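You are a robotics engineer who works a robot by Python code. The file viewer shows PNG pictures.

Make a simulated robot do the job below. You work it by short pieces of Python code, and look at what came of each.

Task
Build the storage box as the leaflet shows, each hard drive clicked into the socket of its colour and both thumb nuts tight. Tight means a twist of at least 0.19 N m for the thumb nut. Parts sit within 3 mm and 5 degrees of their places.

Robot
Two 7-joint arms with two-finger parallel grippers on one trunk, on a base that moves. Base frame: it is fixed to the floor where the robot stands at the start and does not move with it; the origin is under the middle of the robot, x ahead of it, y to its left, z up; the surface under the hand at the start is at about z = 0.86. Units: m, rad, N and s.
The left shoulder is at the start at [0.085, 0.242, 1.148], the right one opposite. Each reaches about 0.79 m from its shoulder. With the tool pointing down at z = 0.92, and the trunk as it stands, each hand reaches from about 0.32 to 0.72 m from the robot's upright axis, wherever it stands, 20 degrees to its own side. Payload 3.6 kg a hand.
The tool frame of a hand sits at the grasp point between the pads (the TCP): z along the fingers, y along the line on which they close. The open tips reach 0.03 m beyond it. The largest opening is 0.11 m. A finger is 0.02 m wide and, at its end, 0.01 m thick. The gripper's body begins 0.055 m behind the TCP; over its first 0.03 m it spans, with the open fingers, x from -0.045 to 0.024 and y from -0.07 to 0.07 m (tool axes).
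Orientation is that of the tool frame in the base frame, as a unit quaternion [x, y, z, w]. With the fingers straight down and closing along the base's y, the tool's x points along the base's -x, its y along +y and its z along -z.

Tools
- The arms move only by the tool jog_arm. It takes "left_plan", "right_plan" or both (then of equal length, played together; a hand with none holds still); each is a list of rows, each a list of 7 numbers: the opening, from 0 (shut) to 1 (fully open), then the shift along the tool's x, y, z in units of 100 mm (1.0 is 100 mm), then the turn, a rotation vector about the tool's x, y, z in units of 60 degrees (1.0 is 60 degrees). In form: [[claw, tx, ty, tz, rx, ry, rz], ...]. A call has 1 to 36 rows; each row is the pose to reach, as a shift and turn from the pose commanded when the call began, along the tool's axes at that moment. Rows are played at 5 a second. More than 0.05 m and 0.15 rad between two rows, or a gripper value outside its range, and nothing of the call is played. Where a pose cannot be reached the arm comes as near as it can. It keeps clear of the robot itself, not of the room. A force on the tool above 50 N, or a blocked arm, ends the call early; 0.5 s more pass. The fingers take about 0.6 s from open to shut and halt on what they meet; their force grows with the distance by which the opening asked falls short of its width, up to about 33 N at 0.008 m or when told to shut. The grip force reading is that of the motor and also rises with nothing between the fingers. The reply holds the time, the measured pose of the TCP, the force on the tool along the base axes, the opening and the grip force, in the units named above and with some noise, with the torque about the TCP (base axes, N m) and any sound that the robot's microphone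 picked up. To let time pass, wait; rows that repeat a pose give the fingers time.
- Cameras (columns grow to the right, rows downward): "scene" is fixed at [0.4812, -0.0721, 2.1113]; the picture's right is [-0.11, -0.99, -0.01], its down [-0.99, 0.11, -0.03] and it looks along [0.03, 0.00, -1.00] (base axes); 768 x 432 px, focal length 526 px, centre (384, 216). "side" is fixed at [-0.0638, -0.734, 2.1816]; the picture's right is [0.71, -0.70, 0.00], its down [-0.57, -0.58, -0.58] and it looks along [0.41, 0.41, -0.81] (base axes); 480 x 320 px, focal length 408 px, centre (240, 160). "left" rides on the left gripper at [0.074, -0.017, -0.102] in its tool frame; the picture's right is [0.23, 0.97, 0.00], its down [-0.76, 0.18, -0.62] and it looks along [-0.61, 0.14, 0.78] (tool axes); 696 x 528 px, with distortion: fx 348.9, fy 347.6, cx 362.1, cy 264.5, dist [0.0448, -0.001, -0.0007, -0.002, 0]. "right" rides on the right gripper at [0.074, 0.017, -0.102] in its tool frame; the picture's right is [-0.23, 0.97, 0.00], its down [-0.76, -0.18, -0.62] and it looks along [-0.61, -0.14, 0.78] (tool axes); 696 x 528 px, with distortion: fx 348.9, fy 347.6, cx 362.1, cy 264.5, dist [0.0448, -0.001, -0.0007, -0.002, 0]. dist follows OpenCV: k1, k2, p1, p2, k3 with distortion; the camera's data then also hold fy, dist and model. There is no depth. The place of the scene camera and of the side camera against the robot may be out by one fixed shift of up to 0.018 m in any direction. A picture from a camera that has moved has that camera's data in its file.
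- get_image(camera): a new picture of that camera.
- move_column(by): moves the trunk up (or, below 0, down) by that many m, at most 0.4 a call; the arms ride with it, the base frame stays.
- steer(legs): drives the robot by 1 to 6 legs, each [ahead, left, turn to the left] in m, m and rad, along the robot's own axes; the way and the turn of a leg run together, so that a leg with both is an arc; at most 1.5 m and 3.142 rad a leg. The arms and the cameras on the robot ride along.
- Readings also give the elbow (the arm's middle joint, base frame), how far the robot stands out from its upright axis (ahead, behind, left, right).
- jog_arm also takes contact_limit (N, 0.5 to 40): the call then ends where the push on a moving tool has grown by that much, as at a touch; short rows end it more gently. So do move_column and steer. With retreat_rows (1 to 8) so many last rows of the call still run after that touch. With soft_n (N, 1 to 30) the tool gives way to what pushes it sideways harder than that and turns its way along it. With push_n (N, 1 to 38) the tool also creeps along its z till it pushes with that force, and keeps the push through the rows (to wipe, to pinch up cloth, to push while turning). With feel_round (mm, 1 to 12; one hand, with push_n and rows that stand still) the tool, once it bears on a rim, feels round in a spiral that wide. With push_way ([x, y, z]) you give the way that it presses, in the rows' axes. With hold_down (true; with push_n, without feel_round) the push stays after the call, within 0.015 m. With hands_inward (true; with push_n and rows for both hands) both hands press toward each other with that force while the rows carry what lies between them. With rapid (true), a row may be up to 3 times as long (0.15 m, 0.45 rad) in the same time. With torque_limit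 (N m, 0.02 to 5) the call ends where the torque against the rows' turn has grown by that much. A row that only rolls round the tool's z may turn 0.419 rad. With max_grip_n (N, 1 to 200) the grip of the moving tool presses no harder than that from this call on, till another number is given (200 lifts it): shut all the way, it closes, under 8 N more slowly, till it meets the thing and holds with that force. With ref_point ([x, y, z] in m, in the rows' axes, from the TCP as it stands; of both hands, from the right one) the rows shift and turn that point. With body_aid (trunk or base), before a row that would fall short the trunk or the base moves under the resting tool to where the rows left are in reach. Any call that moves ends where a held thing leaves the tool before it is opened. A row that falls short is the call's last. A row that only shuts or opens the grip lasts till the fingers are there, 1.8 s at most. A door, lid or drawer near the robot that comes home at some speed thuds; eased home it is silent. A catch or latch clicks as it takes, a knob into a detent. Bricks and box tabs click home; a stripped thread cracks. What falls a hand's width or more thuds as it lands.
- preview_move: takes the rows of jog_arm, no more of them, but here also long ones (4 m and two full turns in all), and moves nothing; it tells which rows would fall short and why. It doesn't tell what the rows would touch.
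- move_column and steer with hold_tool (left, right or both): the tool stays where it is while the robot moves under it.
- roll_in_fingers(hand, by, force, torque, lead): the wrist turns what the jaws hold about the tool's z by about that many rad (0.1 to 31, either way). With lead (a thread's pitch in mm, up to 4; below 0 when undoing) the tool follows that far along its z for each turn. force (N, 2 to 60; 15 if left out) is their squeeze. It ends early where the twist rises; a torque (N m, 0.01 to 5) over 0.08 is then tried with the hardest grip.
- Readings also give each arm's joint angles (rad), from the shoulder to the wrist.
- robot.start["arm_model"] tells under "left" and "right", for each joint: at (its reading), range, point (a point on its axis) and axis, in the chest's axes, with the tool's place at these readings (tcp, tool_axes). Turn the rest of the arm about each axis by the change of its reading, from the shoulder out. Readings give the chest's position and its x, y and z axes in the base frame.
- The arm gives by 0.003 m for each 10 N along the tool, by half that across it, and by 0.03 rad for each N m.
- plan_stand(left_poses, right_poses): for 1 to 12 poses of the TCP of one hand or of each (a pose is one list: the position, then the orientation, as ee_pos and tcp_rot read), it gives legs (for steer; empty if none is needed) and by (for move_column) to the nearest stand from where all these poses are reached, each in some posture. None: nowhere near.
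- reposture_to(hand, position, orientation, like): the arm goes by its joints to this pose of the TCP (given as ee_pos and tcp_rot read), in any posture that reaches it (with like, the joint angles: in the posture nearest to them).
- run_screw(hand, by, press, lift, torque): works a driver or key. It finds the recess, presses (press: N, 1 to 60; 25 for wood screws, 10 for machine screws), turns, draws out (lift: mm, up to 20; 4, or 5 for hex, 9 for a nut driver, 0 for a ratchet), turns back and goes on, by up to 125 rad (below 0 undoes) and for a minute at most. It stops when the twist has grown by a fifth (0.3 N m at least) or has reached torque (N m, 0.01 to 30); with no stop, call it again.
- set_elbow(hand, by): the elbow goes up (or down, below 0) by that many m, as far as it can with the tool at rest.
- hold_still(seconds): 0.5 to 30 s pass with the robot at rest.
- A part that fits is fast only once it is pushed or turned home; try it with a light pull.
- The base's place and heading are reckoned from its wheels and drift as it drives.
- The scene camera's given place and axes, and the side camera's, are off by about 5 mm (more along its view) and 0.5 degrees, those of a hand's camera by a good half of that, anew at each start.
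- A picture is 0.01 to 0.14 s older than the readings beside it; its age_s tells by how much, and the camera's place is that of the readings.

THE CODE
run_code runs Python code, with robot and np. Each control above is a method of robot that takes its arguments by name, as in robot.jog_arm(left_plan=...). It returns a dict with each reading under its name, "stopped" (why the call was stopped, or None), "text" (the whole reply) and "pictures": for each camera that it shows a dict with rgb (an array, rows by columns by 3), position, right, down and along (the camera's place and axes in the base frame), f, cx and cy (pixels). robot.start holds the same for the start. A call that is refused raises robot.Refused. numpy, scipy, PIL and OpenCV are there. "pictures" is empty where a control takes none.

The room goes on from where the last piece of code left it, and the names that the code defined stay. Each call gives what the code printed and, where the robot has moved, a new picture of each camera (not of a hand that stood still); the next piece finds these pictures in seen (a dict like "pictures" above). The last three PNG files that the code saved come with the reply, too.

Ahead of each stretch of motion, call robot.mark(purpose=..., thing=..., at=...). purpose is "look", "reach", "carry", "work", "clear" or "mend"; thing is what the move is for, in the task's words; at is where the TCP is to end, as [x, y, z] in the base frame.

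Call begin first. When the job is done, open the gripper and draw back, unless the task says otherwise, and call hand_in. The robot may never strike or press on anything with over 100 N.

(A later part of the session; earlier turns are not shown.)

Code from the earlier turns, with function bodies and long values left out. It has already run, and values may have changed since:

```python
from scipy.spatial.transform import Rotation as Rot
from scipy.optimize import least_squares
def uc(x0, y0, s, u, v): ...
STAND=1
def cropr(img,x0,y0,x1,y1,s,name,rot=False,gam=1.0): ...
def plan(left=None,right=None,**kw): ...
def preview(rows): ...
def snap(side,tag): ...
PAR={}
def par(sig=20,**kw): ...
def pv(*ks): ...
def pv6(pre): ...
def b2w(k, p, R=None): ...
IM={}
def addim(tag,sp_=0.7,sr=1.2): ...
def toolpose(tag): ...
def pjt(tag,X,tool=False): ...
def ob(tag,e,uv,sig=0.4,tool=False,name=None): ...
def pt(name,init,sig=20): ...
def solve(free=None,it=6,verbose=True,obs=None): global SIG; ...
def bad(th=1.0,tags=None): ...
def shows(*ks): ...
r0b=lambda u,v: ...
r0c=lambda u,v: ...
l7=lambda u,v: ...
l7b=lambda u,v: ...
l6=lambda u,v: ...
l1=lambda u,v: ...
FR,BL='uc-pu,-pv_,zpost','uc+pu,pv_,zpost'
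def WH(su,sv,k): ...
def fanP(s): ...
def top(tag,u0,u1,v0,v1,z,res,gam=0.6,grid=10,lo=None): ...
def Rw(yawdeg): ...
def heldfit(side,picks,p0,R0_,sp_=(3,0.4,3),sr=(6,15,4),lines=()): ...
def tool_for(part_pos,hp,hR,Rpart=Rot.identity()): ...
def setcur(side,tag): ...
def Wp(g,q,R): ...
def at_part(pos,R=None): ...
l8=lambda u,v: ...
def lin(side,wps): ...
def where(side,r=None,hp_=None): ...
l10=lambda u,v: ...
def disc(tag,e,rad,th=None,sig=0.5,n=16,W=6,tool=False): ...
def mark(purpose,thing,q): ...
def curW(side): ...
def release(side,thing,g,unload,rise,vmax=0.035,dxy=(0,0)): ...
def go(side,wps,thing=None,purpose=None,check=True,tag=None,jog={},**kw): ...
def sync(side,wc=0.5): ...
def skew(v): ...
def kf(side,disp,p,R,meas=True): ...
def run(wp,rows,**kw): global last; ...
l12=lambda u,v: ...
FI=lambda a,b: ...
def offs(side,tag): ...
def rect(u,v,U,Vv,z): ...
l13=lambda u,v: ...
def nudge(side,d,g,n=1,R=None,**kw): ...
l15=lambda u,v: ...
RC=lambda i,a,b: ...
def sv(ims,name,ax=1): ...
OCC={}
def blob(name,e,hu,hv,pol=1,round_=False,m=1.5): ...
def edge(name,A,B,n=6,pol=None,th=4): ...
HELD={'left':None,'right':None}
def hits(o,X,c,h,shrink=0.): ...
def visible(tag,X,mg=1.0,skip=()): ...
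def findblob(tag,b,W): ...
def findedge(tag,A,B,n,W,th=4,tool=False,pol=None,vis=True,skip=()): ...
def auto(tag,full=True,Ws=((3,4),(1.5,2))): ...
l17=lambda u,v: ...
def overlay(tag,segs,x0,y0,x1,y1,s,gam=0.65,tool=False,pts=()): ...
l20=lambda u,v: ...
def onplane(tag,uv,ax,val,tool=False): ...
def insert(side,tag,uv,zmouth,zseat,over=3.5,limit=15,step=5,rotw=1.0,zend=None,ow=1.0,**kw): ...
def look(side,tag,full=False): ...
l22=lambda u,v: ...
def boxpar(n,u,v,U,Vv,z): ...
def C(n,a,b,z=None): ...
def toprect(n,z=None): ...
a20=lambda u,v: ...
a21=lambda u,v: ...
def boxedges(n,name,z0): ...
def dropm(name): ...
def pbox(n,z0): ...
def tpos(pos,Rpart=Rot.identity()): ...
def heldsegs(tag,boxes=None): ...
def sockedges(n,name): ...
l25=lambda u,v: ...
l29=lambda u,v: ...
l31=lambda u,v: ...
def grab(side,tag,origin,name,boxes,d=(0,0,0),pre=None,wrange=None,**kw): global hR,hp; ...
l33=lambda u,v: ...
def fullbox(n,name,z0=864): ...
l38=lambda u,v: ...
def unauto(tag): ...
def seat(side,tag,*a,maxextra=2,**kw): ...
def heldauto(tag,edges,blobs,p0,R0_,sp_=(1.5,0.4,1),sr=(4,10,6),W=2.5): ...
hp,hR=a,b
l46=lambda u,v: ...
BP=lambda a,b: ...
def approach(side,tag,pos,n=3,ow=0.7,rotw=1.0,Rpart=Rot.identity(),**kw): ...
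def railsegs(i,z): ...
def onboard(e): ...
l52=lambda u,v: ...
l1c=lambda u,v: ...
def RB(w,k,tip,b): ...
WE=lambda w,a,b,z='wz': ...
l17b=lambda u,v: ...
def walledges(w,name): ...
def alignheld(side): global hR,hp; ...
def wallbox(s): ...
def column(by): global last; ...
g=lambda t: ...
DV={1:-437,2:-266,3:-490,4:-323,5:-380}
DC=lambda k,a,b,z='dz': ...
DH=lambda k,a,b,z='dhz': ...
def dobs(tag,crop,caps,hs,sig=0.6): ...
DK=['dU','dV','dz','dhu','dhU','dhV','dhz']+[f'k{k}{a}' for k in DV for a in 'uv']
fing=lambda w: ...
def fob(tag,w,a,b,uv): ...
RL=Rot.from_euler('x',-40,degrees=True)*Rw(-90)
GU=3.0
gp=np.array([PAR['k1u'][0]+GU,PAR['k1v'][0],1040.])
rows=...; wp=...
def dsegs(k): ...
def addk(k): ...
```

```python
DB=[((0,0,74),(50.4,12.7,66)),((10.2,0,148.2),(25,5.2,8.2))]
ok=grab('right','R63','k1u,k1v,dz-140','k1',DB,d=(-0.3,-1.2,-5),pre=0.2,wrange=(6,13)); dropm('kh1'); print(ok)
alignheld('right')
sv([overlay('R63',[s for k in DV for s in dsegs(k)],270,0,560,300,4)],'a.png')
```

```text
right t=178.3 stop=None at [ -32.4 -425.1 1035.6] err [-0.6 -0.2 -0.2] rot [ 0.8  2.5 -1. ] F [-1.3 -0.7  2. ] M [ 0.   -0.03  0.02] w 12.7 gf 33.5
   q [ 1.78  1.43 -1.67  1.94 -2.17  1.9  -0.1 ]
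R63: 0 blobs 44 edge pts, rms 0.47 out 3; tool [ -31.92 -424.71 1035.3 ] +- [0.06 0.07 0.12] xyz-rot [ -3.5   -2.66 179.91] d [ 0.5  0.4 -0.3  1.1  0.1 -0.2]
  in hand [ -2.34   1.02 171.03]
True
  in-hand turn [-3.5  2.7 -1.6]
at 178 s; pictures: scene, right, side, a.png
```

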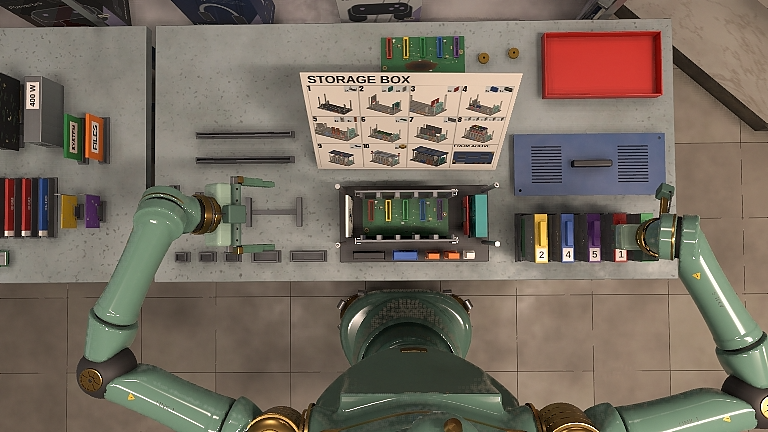

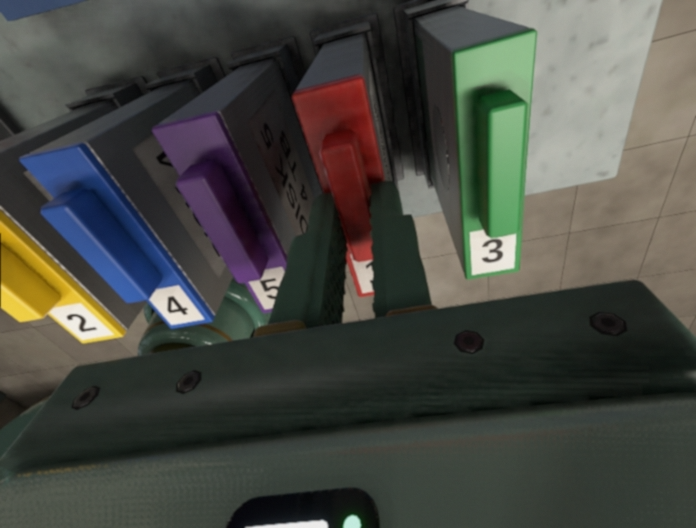

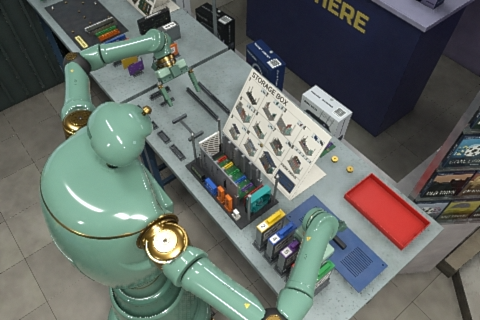

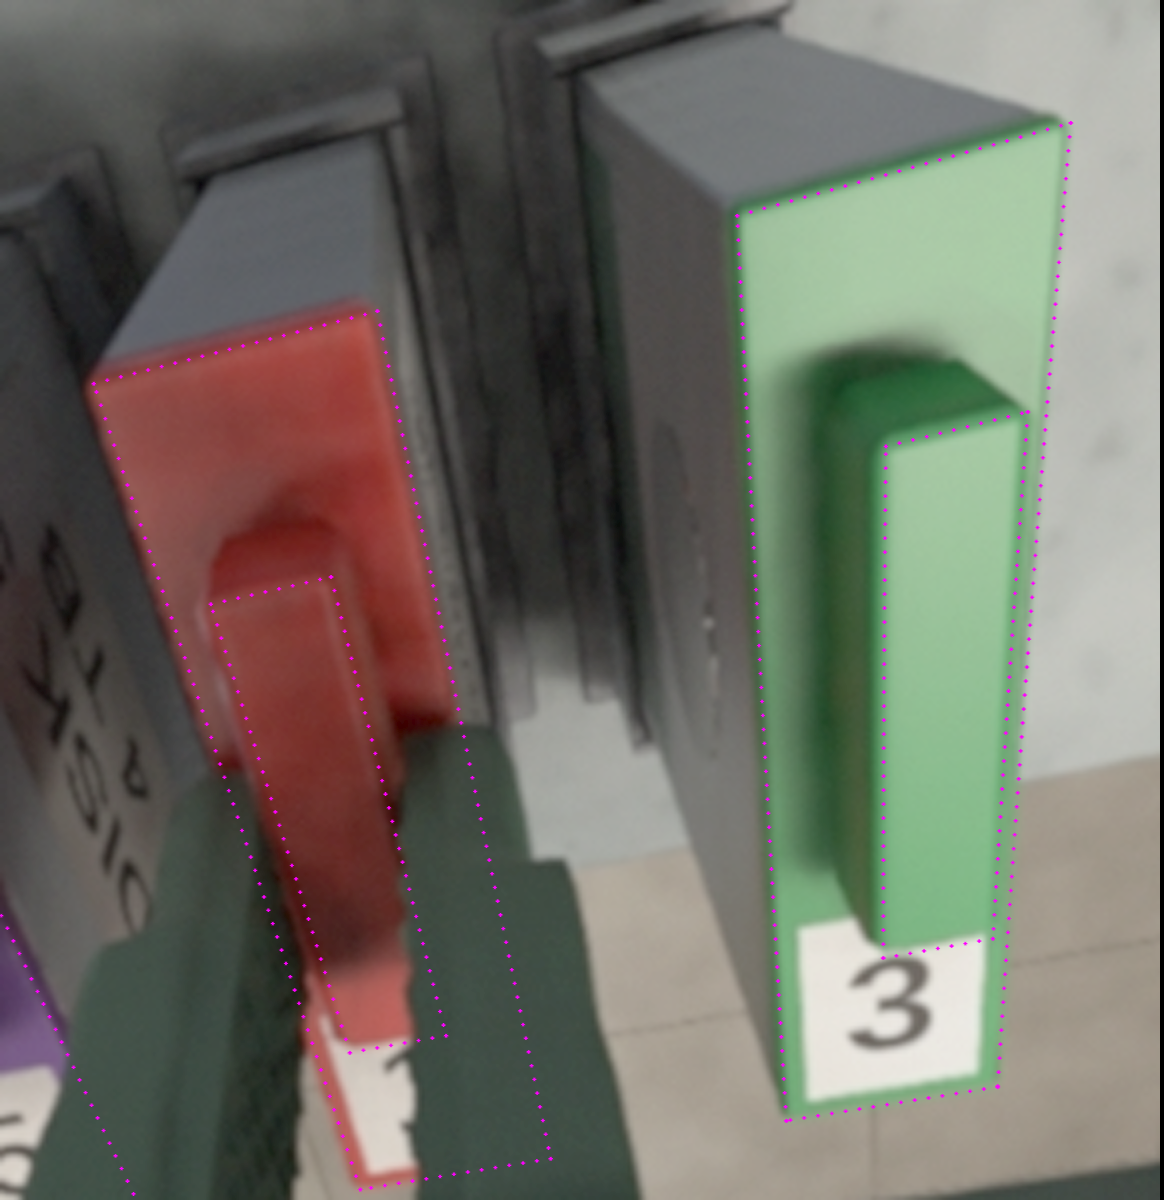

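```python
q0=curW('right')[0]; print(hp,q0)
tq,tR=tpos(np.array([15.05,100.15,1008])); print(tq)
wps=[(0,[q0[0],q0[1],1228],-180),(0,[tq[0],-250,1244],-180),(0,[tq[0],-90,1244],-180),(0,tq+[0,-10,35],tR),(0,tq,tR)]
wp,rows=plan(right=[Wp(*w) for w in wps],blend=[0.022,0.05,0.05,0.03],vmax=0.045)
print(preview(rows))
for g_,p,R in wp['right']: print((b2w(STAND,p)-[3,0,171]).round(0))
```

```text
[ -2.3389   0.     171.0284] [ -31.7717 -424.9462 1035.7994]
[  17.8438  100.15   1179.0216]
every row is in reach
[ -35. -425.  884.]
[ -35. -425.  921.]
[ -35. -425.  964.]
[ -35. -425. 1007.]
[ -34. -422. 1049.]
[ -23. -383. 1061.]
[ -11. -342. 1065.]
[   0. -301. 1068.]
[  10. -259. 1071.]
[  14. -216. 1073.]
[  15. -173. 1073.]
[  15. -130. 1073.]
[  15.  -87. 1071.]
[  15.  -44. 1065.]
[  15.   -2. 1058.]
[  15.   41. 1051.]
[  15.   82. 1041.]
[  15.   97. 1018.]
[  15.  100. 1008.]
at 178 s; pictures: scene, side
```

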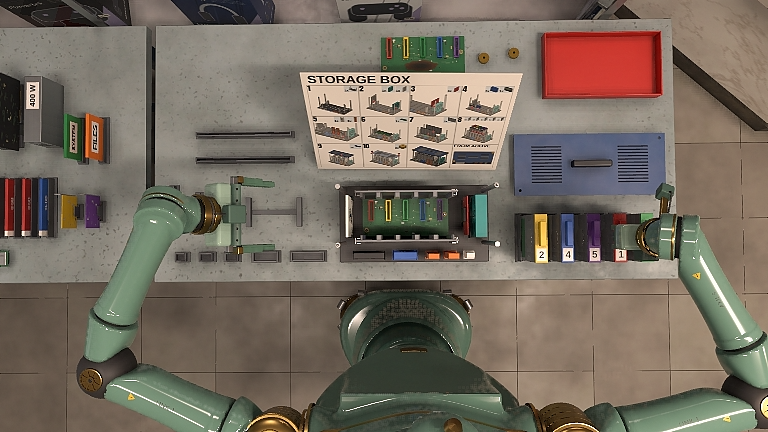

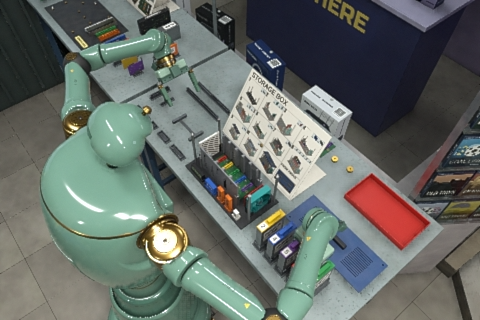

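```python
mark('carry','hard drive 1 (red)',tq+[0,0,-128])
r=run(wp,rows)
snap('right','R64'); addim('R64'); IM['R64']['held']=HELD['right']; snap('left','L64'); addim('L64')
par(cFu=-38.4,cBu=68.5,cFv=20.1,cBv=20.1,cz=997.3)
CW=lambda w,a,b,z='cz':f'c{w}u+{a}*wT,c{w}v+{b}*wL,{z}'
def CR(w,k,tip,b):
    s=1 if w=='F' else -1
    return f"c{w}u+{s}*({'rbd' if tip else 'wT'}),c{w}v+{k}+{b}*rbw,cz+rbz"
cage=[(CW(w,a,-1),CW(w,a,1)) for w in 'FB' for a in(-1,1)]+[s for w in 'FB' for k in(-100,-60,-20,20,60,100) for s in [(CR(w,k,0,-1),CR(w,k,1,-1)),(CR(w,k,1,-1),CR(w,k,1,1)),(CR(w,k,1,1),CR(w,k,0,1))]]
sv([overlay('R64',cage+heldsegs('R64'),200,0,600,260,3.4)],'a.png')
q,R=toolpose('R64')
sv([overlay('L64',cage+heldsegs('R64'),230,100,470,310,5.5)[::-1,::-1]],'b.png')
```

```text
right t=182.6 stop=None at [  20.    99.9 1181.1] err [ 2.2 -0.3  2.1] rot [ 1.3 -0.3 -2.7] F [-0.7  0.3 -6.4] M [-0.    0.02  0.  ] w 12.7 gf 32.9
   q [ 1.89 -0.14 -1.34  1.16 -2.32  2.32  0.49]
at 183 s; pictures: scene, right, side, a.png, b.png
```

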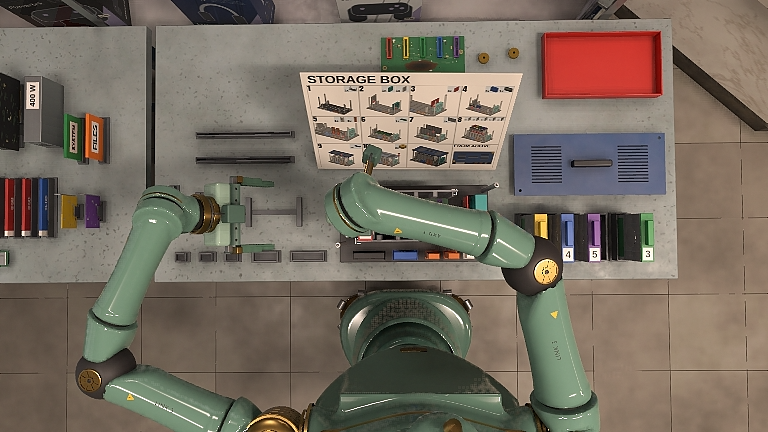

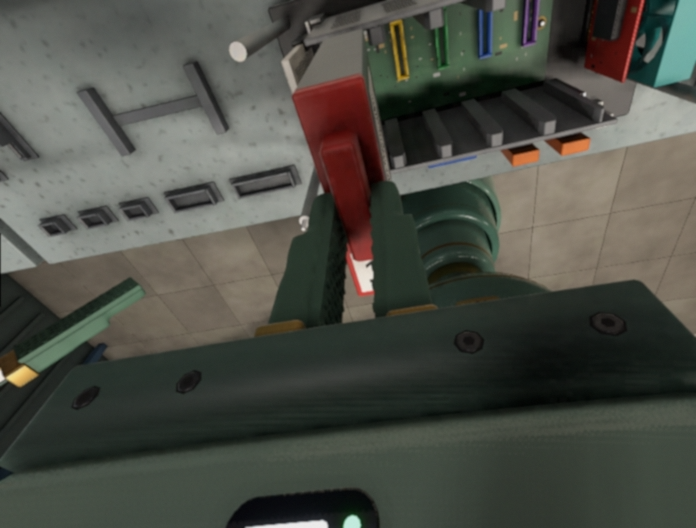

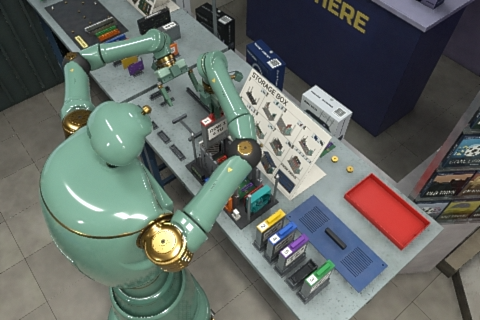

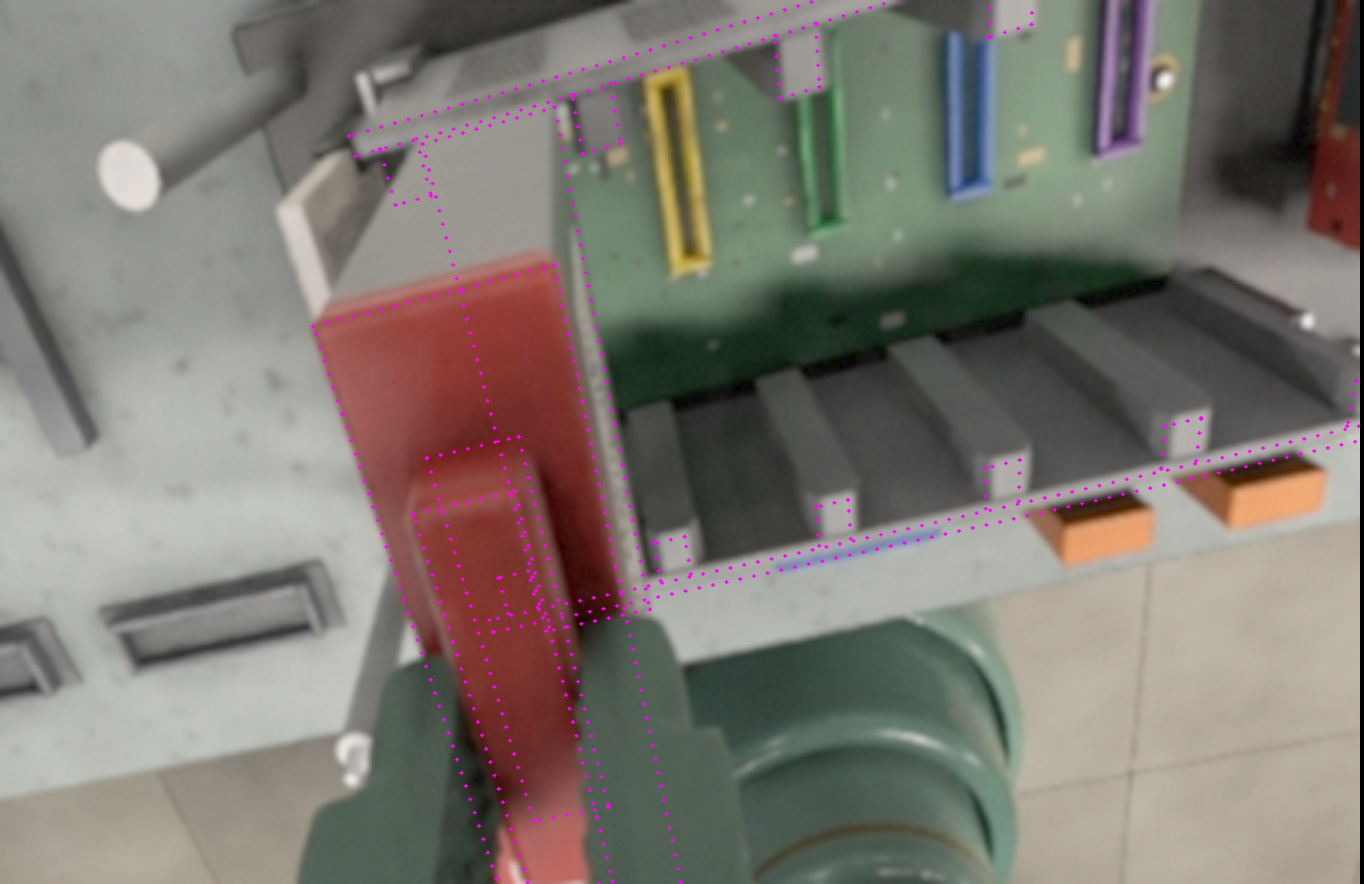

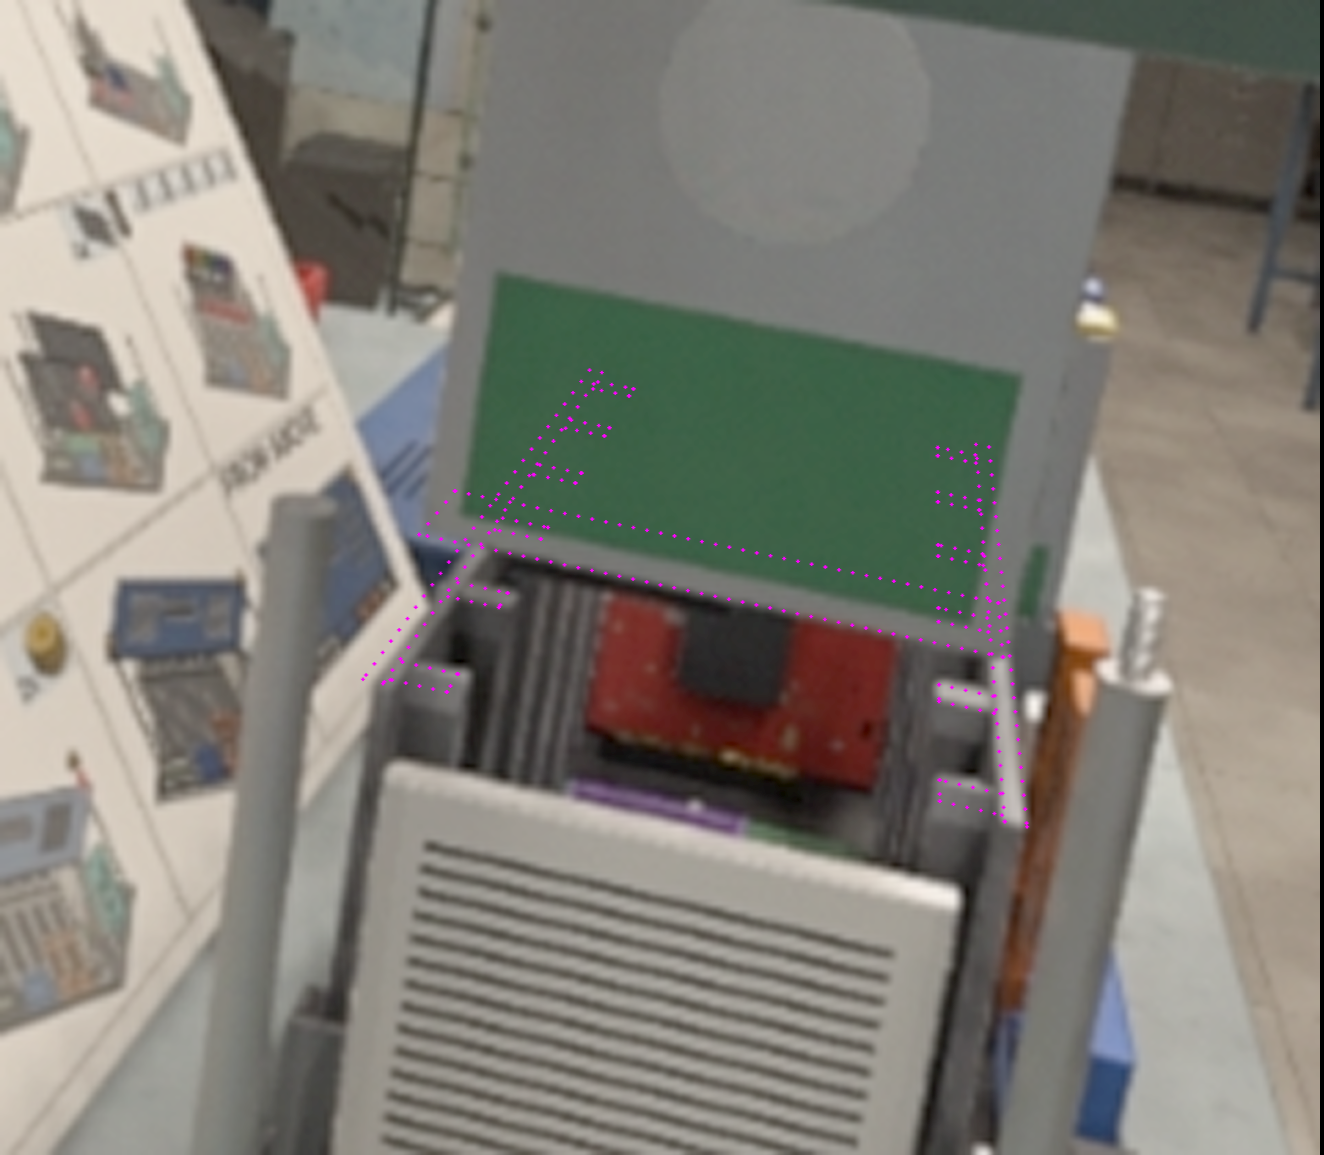

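```python
cropr(IM['R64']['rgb'],220,0,450,240,5.5,'a.png',gam=0.65)
cropr(IM['R64']['rgb'],420,0,650,180,6,'b.png',gam=0.65)
cropr(IM['L64']['rgb'],245,140,435,300,7,'c.png',gam=0.65)
```

```text
at 183 s; pictures: a.png, b.png, c.png
```

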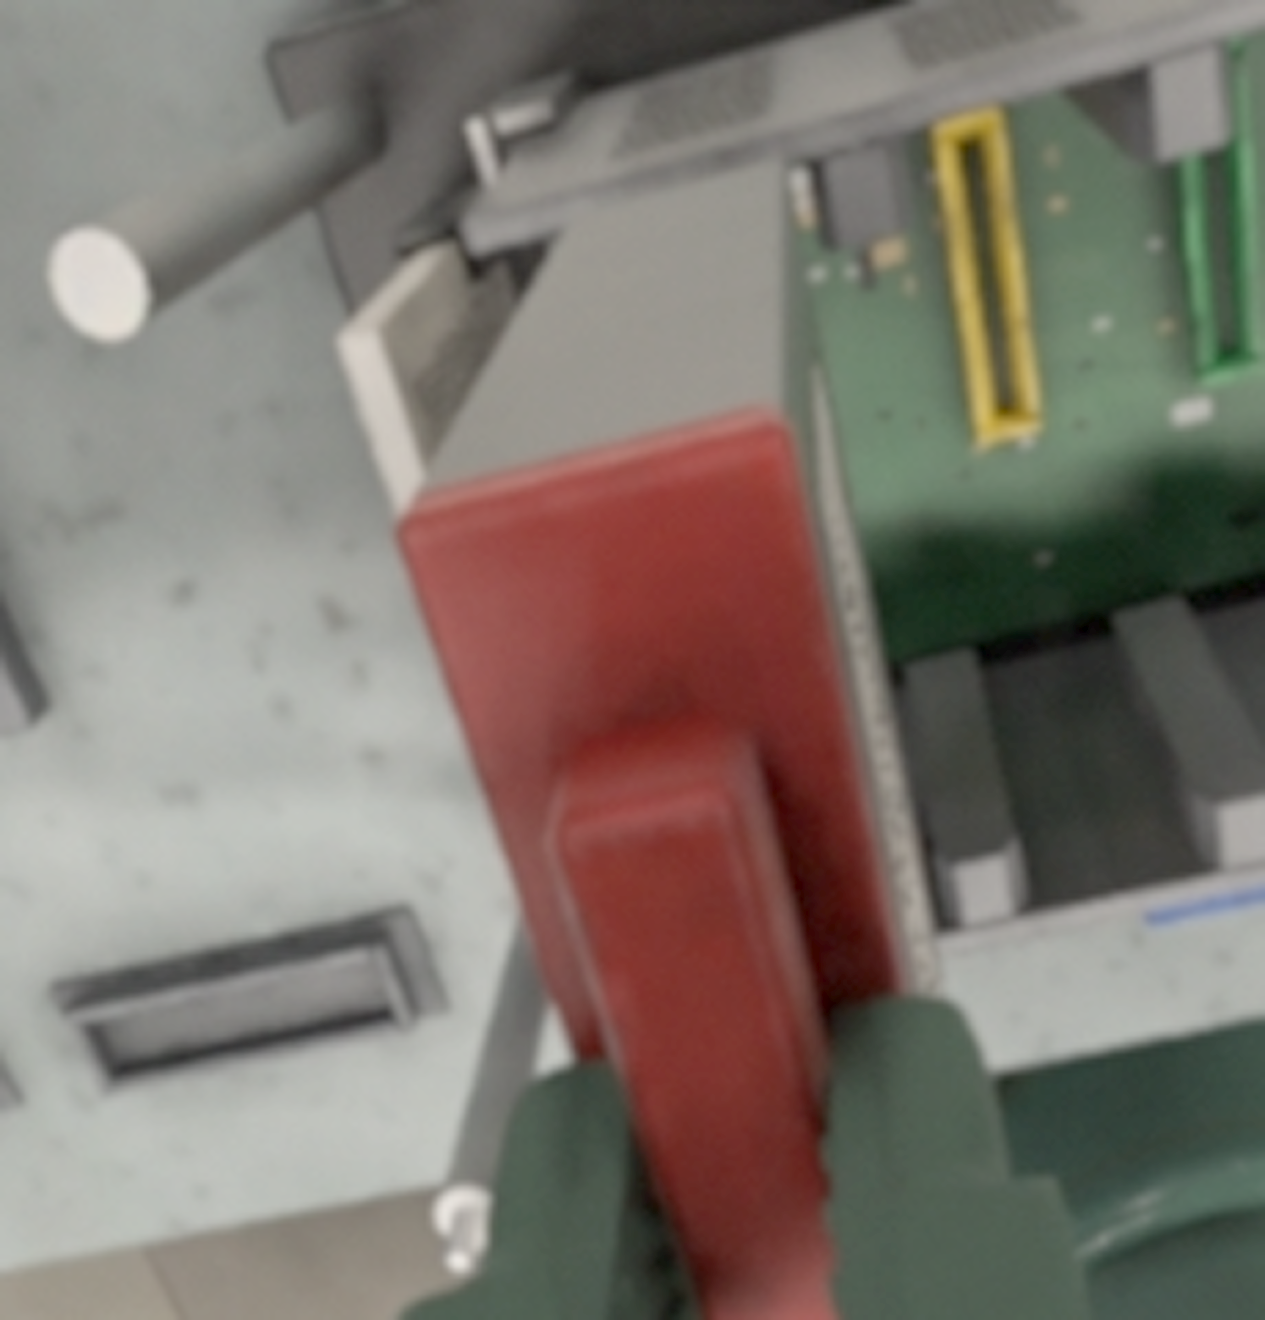

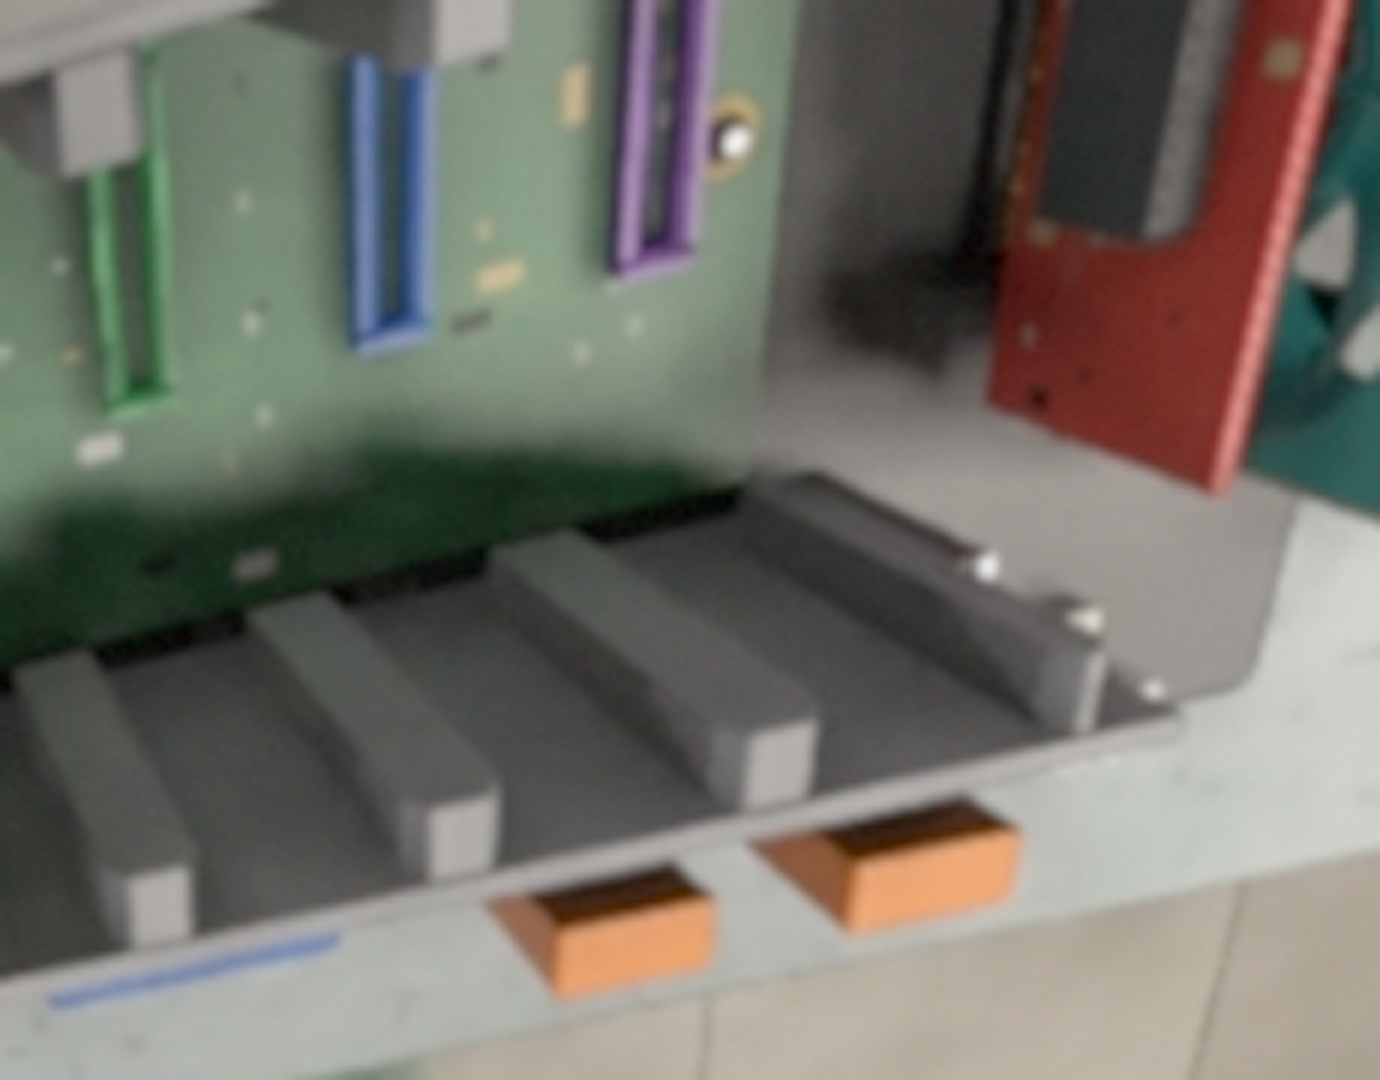

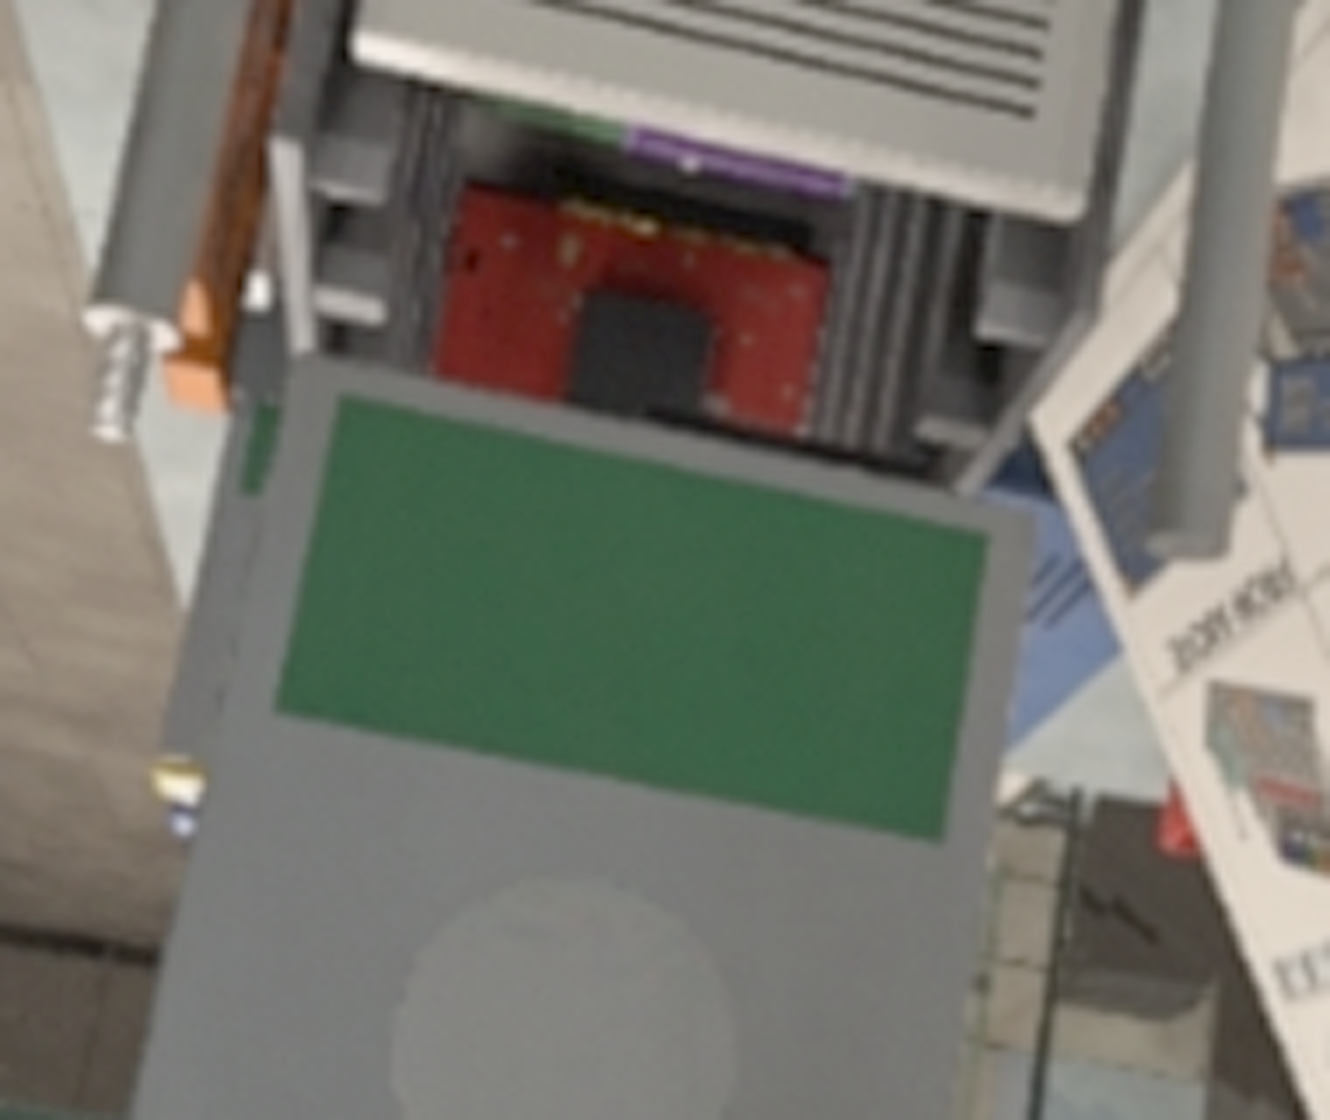

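```python
SFL='uc-pu,pv_,zstud'; PFL='uc-pu,pv_,zpost'; SBR='uc+pu,-pv_,zstud'
a=lambda x,y:uc(220,0,5.5,x,y); b=lambda x,y:uc(420,0,6,x,y); c=lambda x,y:uc(245,140,7,x,y)
t='R64'
ob(t,BL,a(100,283)); ob(t,SFL,a(461,1257),0.5); ob(t,PFL,a(462,1213),0.7); ob(t,'PU,PV,zp',a(268,50),0.7); ob(t,CW('B',-1,1),a(473,254),0.7)
for w,k,l,r_ in [('B',60,a(836,250),a(903,232)),('B',20,b(65,178),b(138,163)),('B',-20,b(438,68),b(506,50)),('F',60,a(953,862),a(1005,850)),('F',20,b(130,874),b(185,864)),('F',-20,b(430,804),b(493,793)),('F',-60,b(750,731),b(815,720))]:
    ob(t,CR(w,k,1,1),l,0.6); ob(t,CR(w,k,1,-1),r_,0.6)
ob(t,'pinRu,pinRv,zpin',b(734,141),0.5); ob(t,CW('F',1,-1),b(1178,713),0.7)
t='L64'
ob(t,SFL,c(108,432),0.5); ob(t,PFL,c(130,322),0.6); ob(t,BL,c(1188,548),0.5); ob(t,CW('F',-1,1),c(272,142),0.6); ob(t,CW('F',1,1),c(300,148),0.6)
for w,k,uv in[('F',100,c(386,193)),('F',60,c(384,310)),('B',100,c(978,322)),('B',60,c(918,430))]: ob(t,CR(w,k,1,0),uv,0.6)
solve(); bad(0.9,['R64','L64']); shows('cFu','cBu','cFv','cBv','cz'); print(toolpose('R64')[0],pv6('imR64_'),pv6('imL64_'))
def partfit(picks,lines,p0,R0_,sp_=(2,2,1),sr=(15,15,6),ex=None):
    """part pose in the plate frame; picks (tag,X(e),uv), lines (tag,A(e),B(e),uv); X may be callables of extra unknowns e"""
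    ex=ex or []; e0=np.array([v for v,s in ex],float); es=np.array([s for v,s in ex],float)
    ev=lambda X,e:np.array(X(e) if callable(X) else X,float)
    def f(x):
        R=Rot.from_rotvec(x[3:6]/1000)*R0_; e=e0+x[6:]; W=lambda X:p0+x[:3]+R.apply(X); r=[]
        for tag,X,uv in picks: r.append((pjt(tag,W(ev(X,e)))[0]-uv)/0.5)
        for tag,A_,B_,uv in lines:
            A_=ev(A_,e);B_=ev(B_,e); pp=pjt(tag,W(A_+np.linspace(0,1,60)[:,None]*(B_-A_))); i=min(np.argmin(np.linalg.norm(pp-uv,axis=1)),58); d=pp[i+1]-pp[i]; d/=np.linalg.norm(d); e_=uv-pp[i]; r.append([(d[0]*e_[1]-d[1]*e_[0])/0.5])
        return np.r_[np.concatenate(r),x[:3]/sp_,x[3:6]/sr,x[6:]/es]
    s=least_squares(f,np.zeros(6+len(ex)),loss='soft_l1',f_scale=2)
    print('d',s.x[:6].round(2),'ex',(e0+s.x[6:]).round(2),'res',(s.fun[:-6-len(ex)]*0.5).round(1))
    return p0+s.x[:3],Rot.from_rotvec(s.x[3:6]/1000)*R0_,e0+s.x[6:]
q,R=toolpose('R64'); p0=q+R.apply(hp); R0p=R*hR; print(p0,R0p.as_rotvec()*1000)
pk=[('R64',(50.4,12.7,139.3),a(402,530)),('R64',(50.4,-12.7,139.3),a(792,426)),
    ('L64',lambda e:(-50.4,12.7,e[0]),c(293,352)),('L64',lambda e:(50.4,12.7,e[0]),c(1035,513)),
    ('L64',lambda e:(-e[1],12.8,e[2]),c(338,396)),('L64',lambda e:(e[1],12.8,e[2]),c(990,535)),('L64',lambda e:(-e[1],12.8,e[3]),c(275,712)),('L64',lambda e:(e[1],12.8,e[3]),c(942,841))]
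ln=[('R64',(50.4,12.7,8),(50.4,12.7,138),a(545,250)),('R64',(50.4,12.7,8),(50.4,12.7,138),a(450,440)),('R64',(50.4,-12.7,8),(50.4,-12.7,138),a(784,190)),('R64',(50.4,-12.7,8),(50.4,-12.7,138),a(784,380)),
    ('R64',(50.4,12.7,140),(-50.4,12.7,140),a(570,1050)),('R64',(50.4,-12.7,140),(-50.4,-12.7,140),a(905,970)),
    ('L64',(-50.4,12.7,8),(-50.4,12.7,138),c(133,1100)),('L64',(50.4,12.7,8),(50.4,12.7,138),c(958,1100)),('L64',(50.4,12.7,8),(50.4,12.7,138),c(1012,700))]
pp_,RR_,e=partfit(pk,ln,p0,R0p,ex=[(8,5),(44,5),(13,5),(53,5)])
print(pp_,RR_.as_rotvec()*1000)
```

```text
n 1736 cost 726.5 last step 0.004
[('R64', 'uc-pu,pv_,zpost', np.float64(1.4)), ('R64', 'PU,PV,zp', np.float64(-0.9)), ('R64', 'cBu+-1*(rbd),cBv+60+1*rbw,', np.float64(1.0)), ('R64', 'cBu+-1*(rbd),cBv+20+-1*rbw', np.float64(-0.9)), ('R64', 'cFu+1*wT,cFv+-1*wL,cz', np.float64(1.7))]
cFu=-37.15(0.27), cBu=66.96(0.24), cFv=19.11(0.31), cBv=19.62(0.28), cz=997.44(0.51)
[  19.1009  100.2391 1181.5358] [-0.8961  0.3489  0.4094  0.4132  0.126   0.7553] [ 0.5438 -0.1462 -0.0963  0.0966  0.1539  0.4369]
[  16.3447  100.5383 1010.5138] [ 1.7186 -0.2176 -1.8906]
d [ 1.31  0.47  0.66  6.72 -9.4   3.  ] ex [ 7.47 43.84 12.04 55.09] res [-0.4 -0.3 -0.1  0.2  0.3 -0.   0.7  0.2  0.1 -0.1 -0.2  0.1 -0.3 -0.2 -0.1  0.1  0.8 -0.4 -0.5  1.   0.5 -0.4 -0.  -0.9 -0.1]
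[  17.6547  101.0108 1011.1696] [ 8.4512 -9.6093  1.1205]
at 183 s; pictures: none, as the robot has not moved
```

```python
auto('L61',True)
sv([top('L61',-50,80,-60,90,997.4,0.125,gam=0.6)],'a.png')
sv([top('R64',-50,80,-40,140,997.4,0.14,gam=0.6)],'b.png')
sv([top('L62',-50,80,-20,140,997.4,0.125,gam=0.6)],'c.png')
```

```text
L61: 3 blobs 18 edge pts, rms 0.16 out 0; tool [  69.22   20.89 1117.37] +- [0.3  0.34 0.39] xyz-rot [ -0.32   5.37 -89.98] d [-0.1 -0.2  0.3 -0.2  0.1  0.2]
at 183 s; pictures: a.png, b.png, c.png
```

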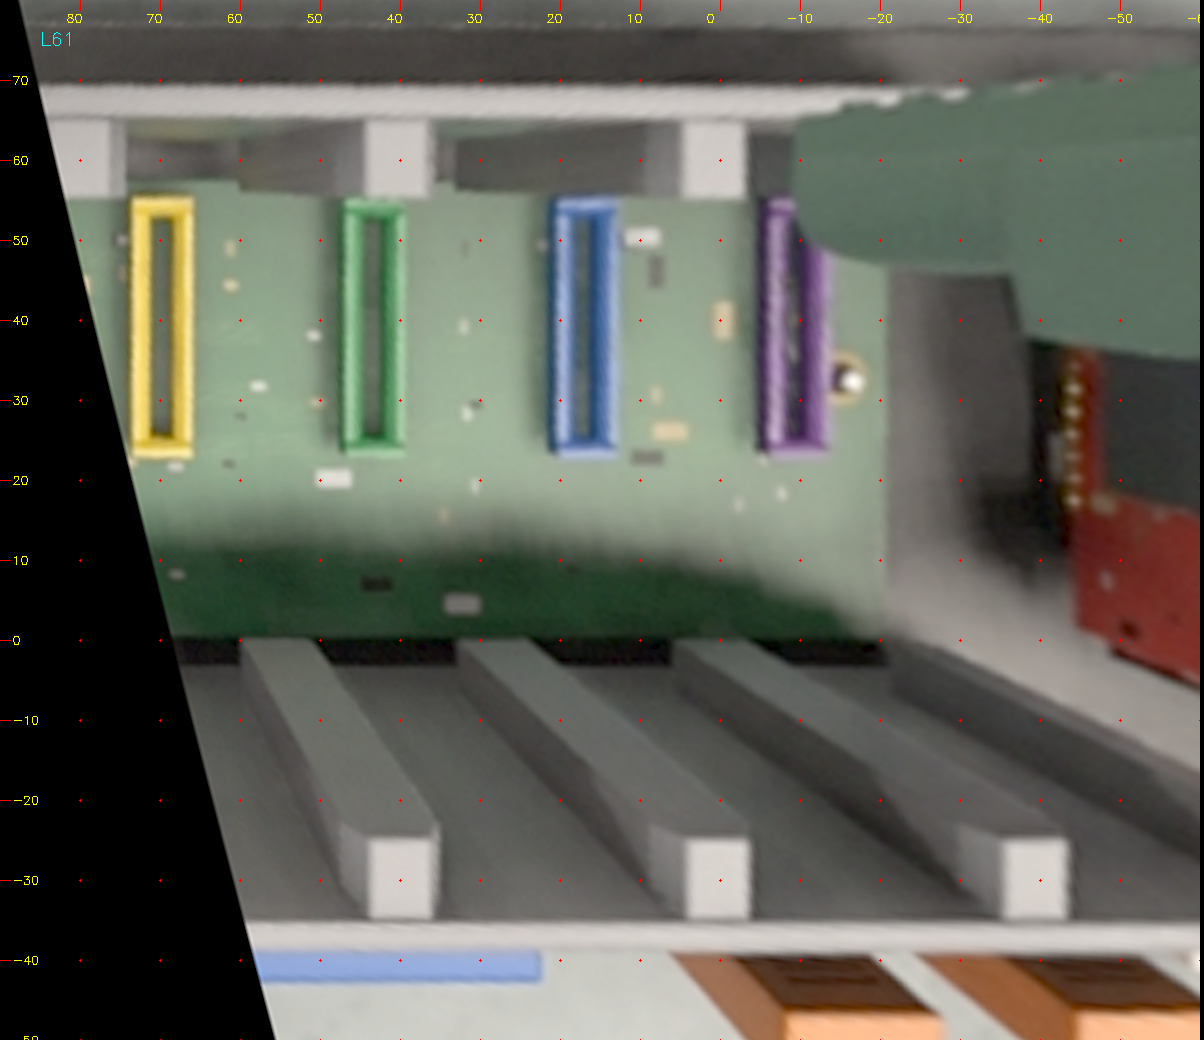

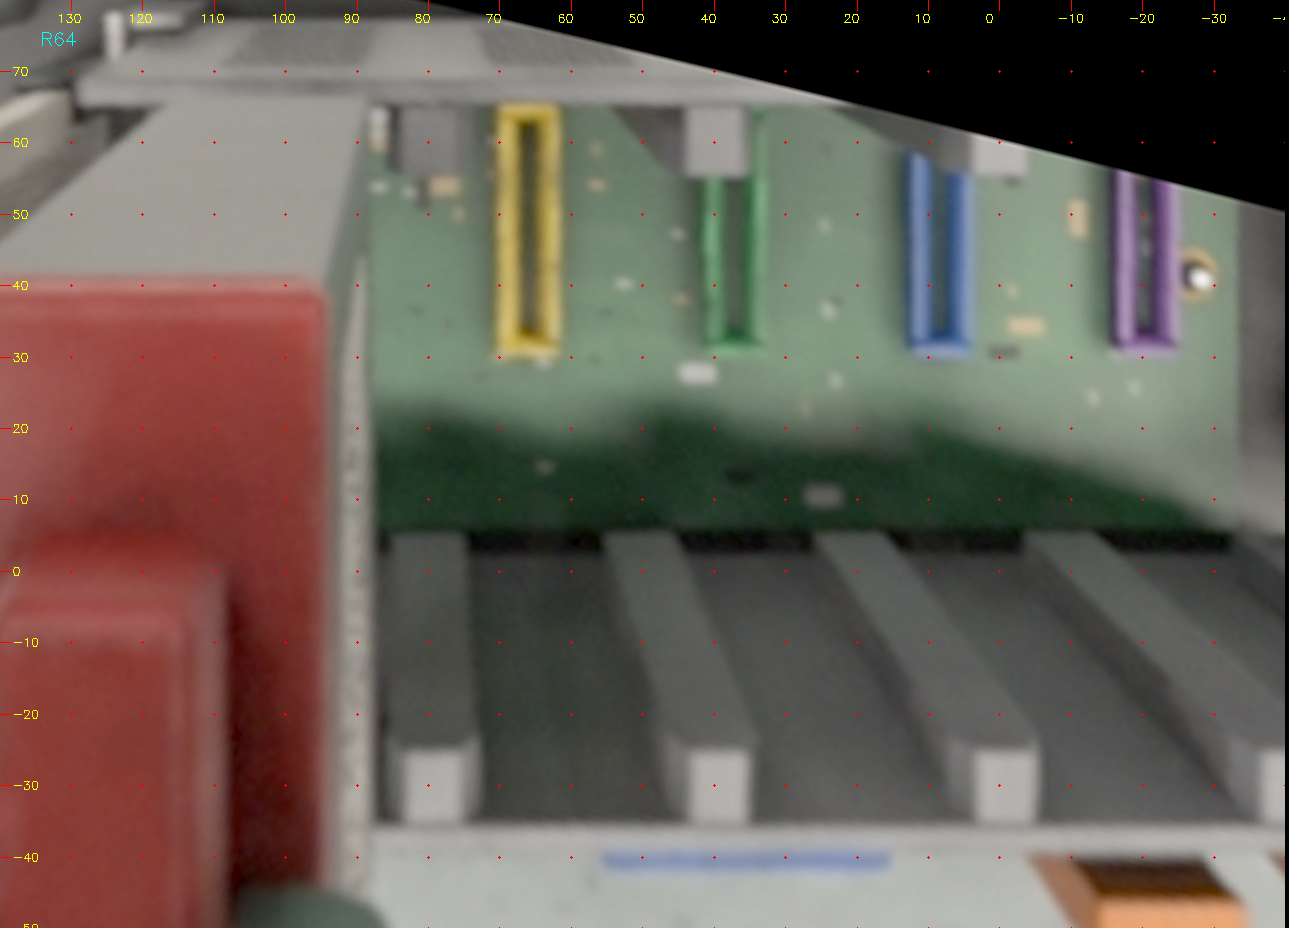

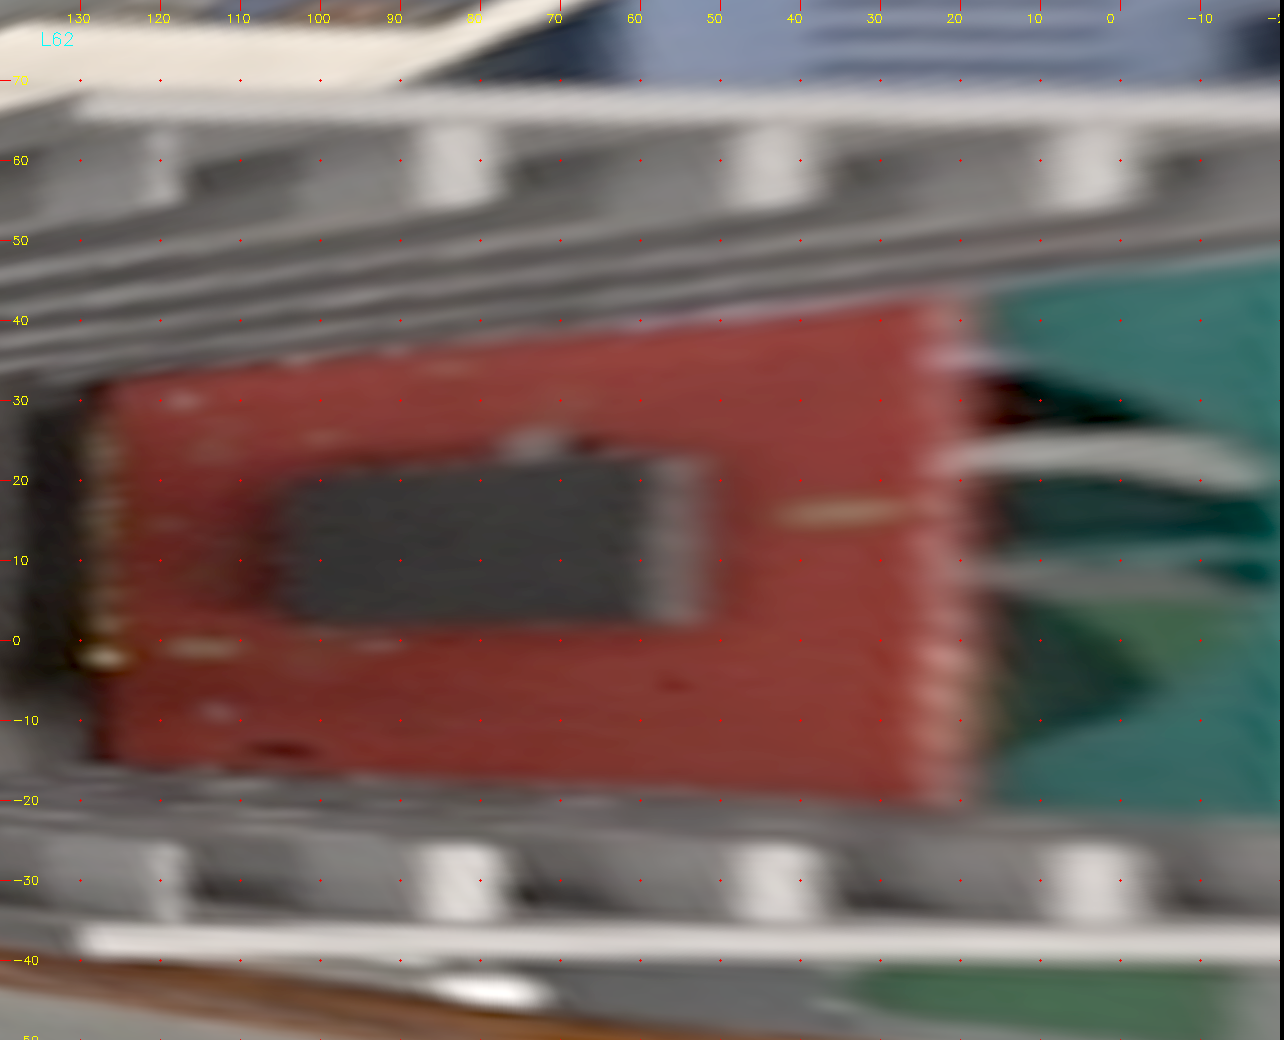

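```python
q,R=toolpose('R64'); hp=R.inv().apply(pp_-q); hR=R.inv()*RR_; DB=[((0,0,73.75),(50.4,12.7,66.25)),((10.2,0,148.2),(25,5.2,8.2))]; HELD['right']=(hp,hR,DB)
print(hp,(hR*Rw(-180)).as_rotvec()*1000)
ZB=np.array([0,0,7.5])
def dpose(u,v,zb,tilt,ru=0):
    Rp=Rot.from_rotvec(np.array([ru,tilt,0])/1000); return np.array([u,v,zb])-Rp.apply(ZB),Rp
pos,Rp=dpose(16.2,99.8,1003.5,-45,3)
r=approach('right','R64',pos,n=3,ow=0.4,Rpart=Rp)
snap('right','R65'); addim('R65'); IM['R65']['held']=HELD['right']; snap('left','L65')
IM['L64b']=dict(IM['L64']); 
def lview(tag):
    p=robot.get_image(camera='left')['pictures']['left']; IM[tag]=dict(IM['L64'],rgb=p['rgb'])
    for i in range(6): PAR[f'im{tag}_{i}']=list(PAR[f'imL64_{i}'])
lview('L65'); del IM['L64b']
sv([overlay('R65',cage+heldsegs('R65'),220,0,450,240,5.5)],'a.png')
sv([overlay('L65',cage+heldsegs('R65'),245,140,435,300,7)],'b.png')
```

```text
[ -1.0179  -0.4798 170.3649] [ 6.7236 12.0465 -3.0452]
cmd step [ -6.4  -0.2 -14. ] turn [ -5.4 -35.4  -1.3]
right t=184.2 stop=None at [  10.7   99.  1165.2] err [-0.8 -1.   0.1] rot [-2.3  0.7 -1.2] F [-0.5 -0.5 -6.2] M [0. 0. 0.] w 12.7 gf 33.4
   q [ 1.85 -0.12 -1.34  1.26 -2.35  2.3   0.57]
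at 184 s; pictures: scene, right, side, a.png, b.png
```

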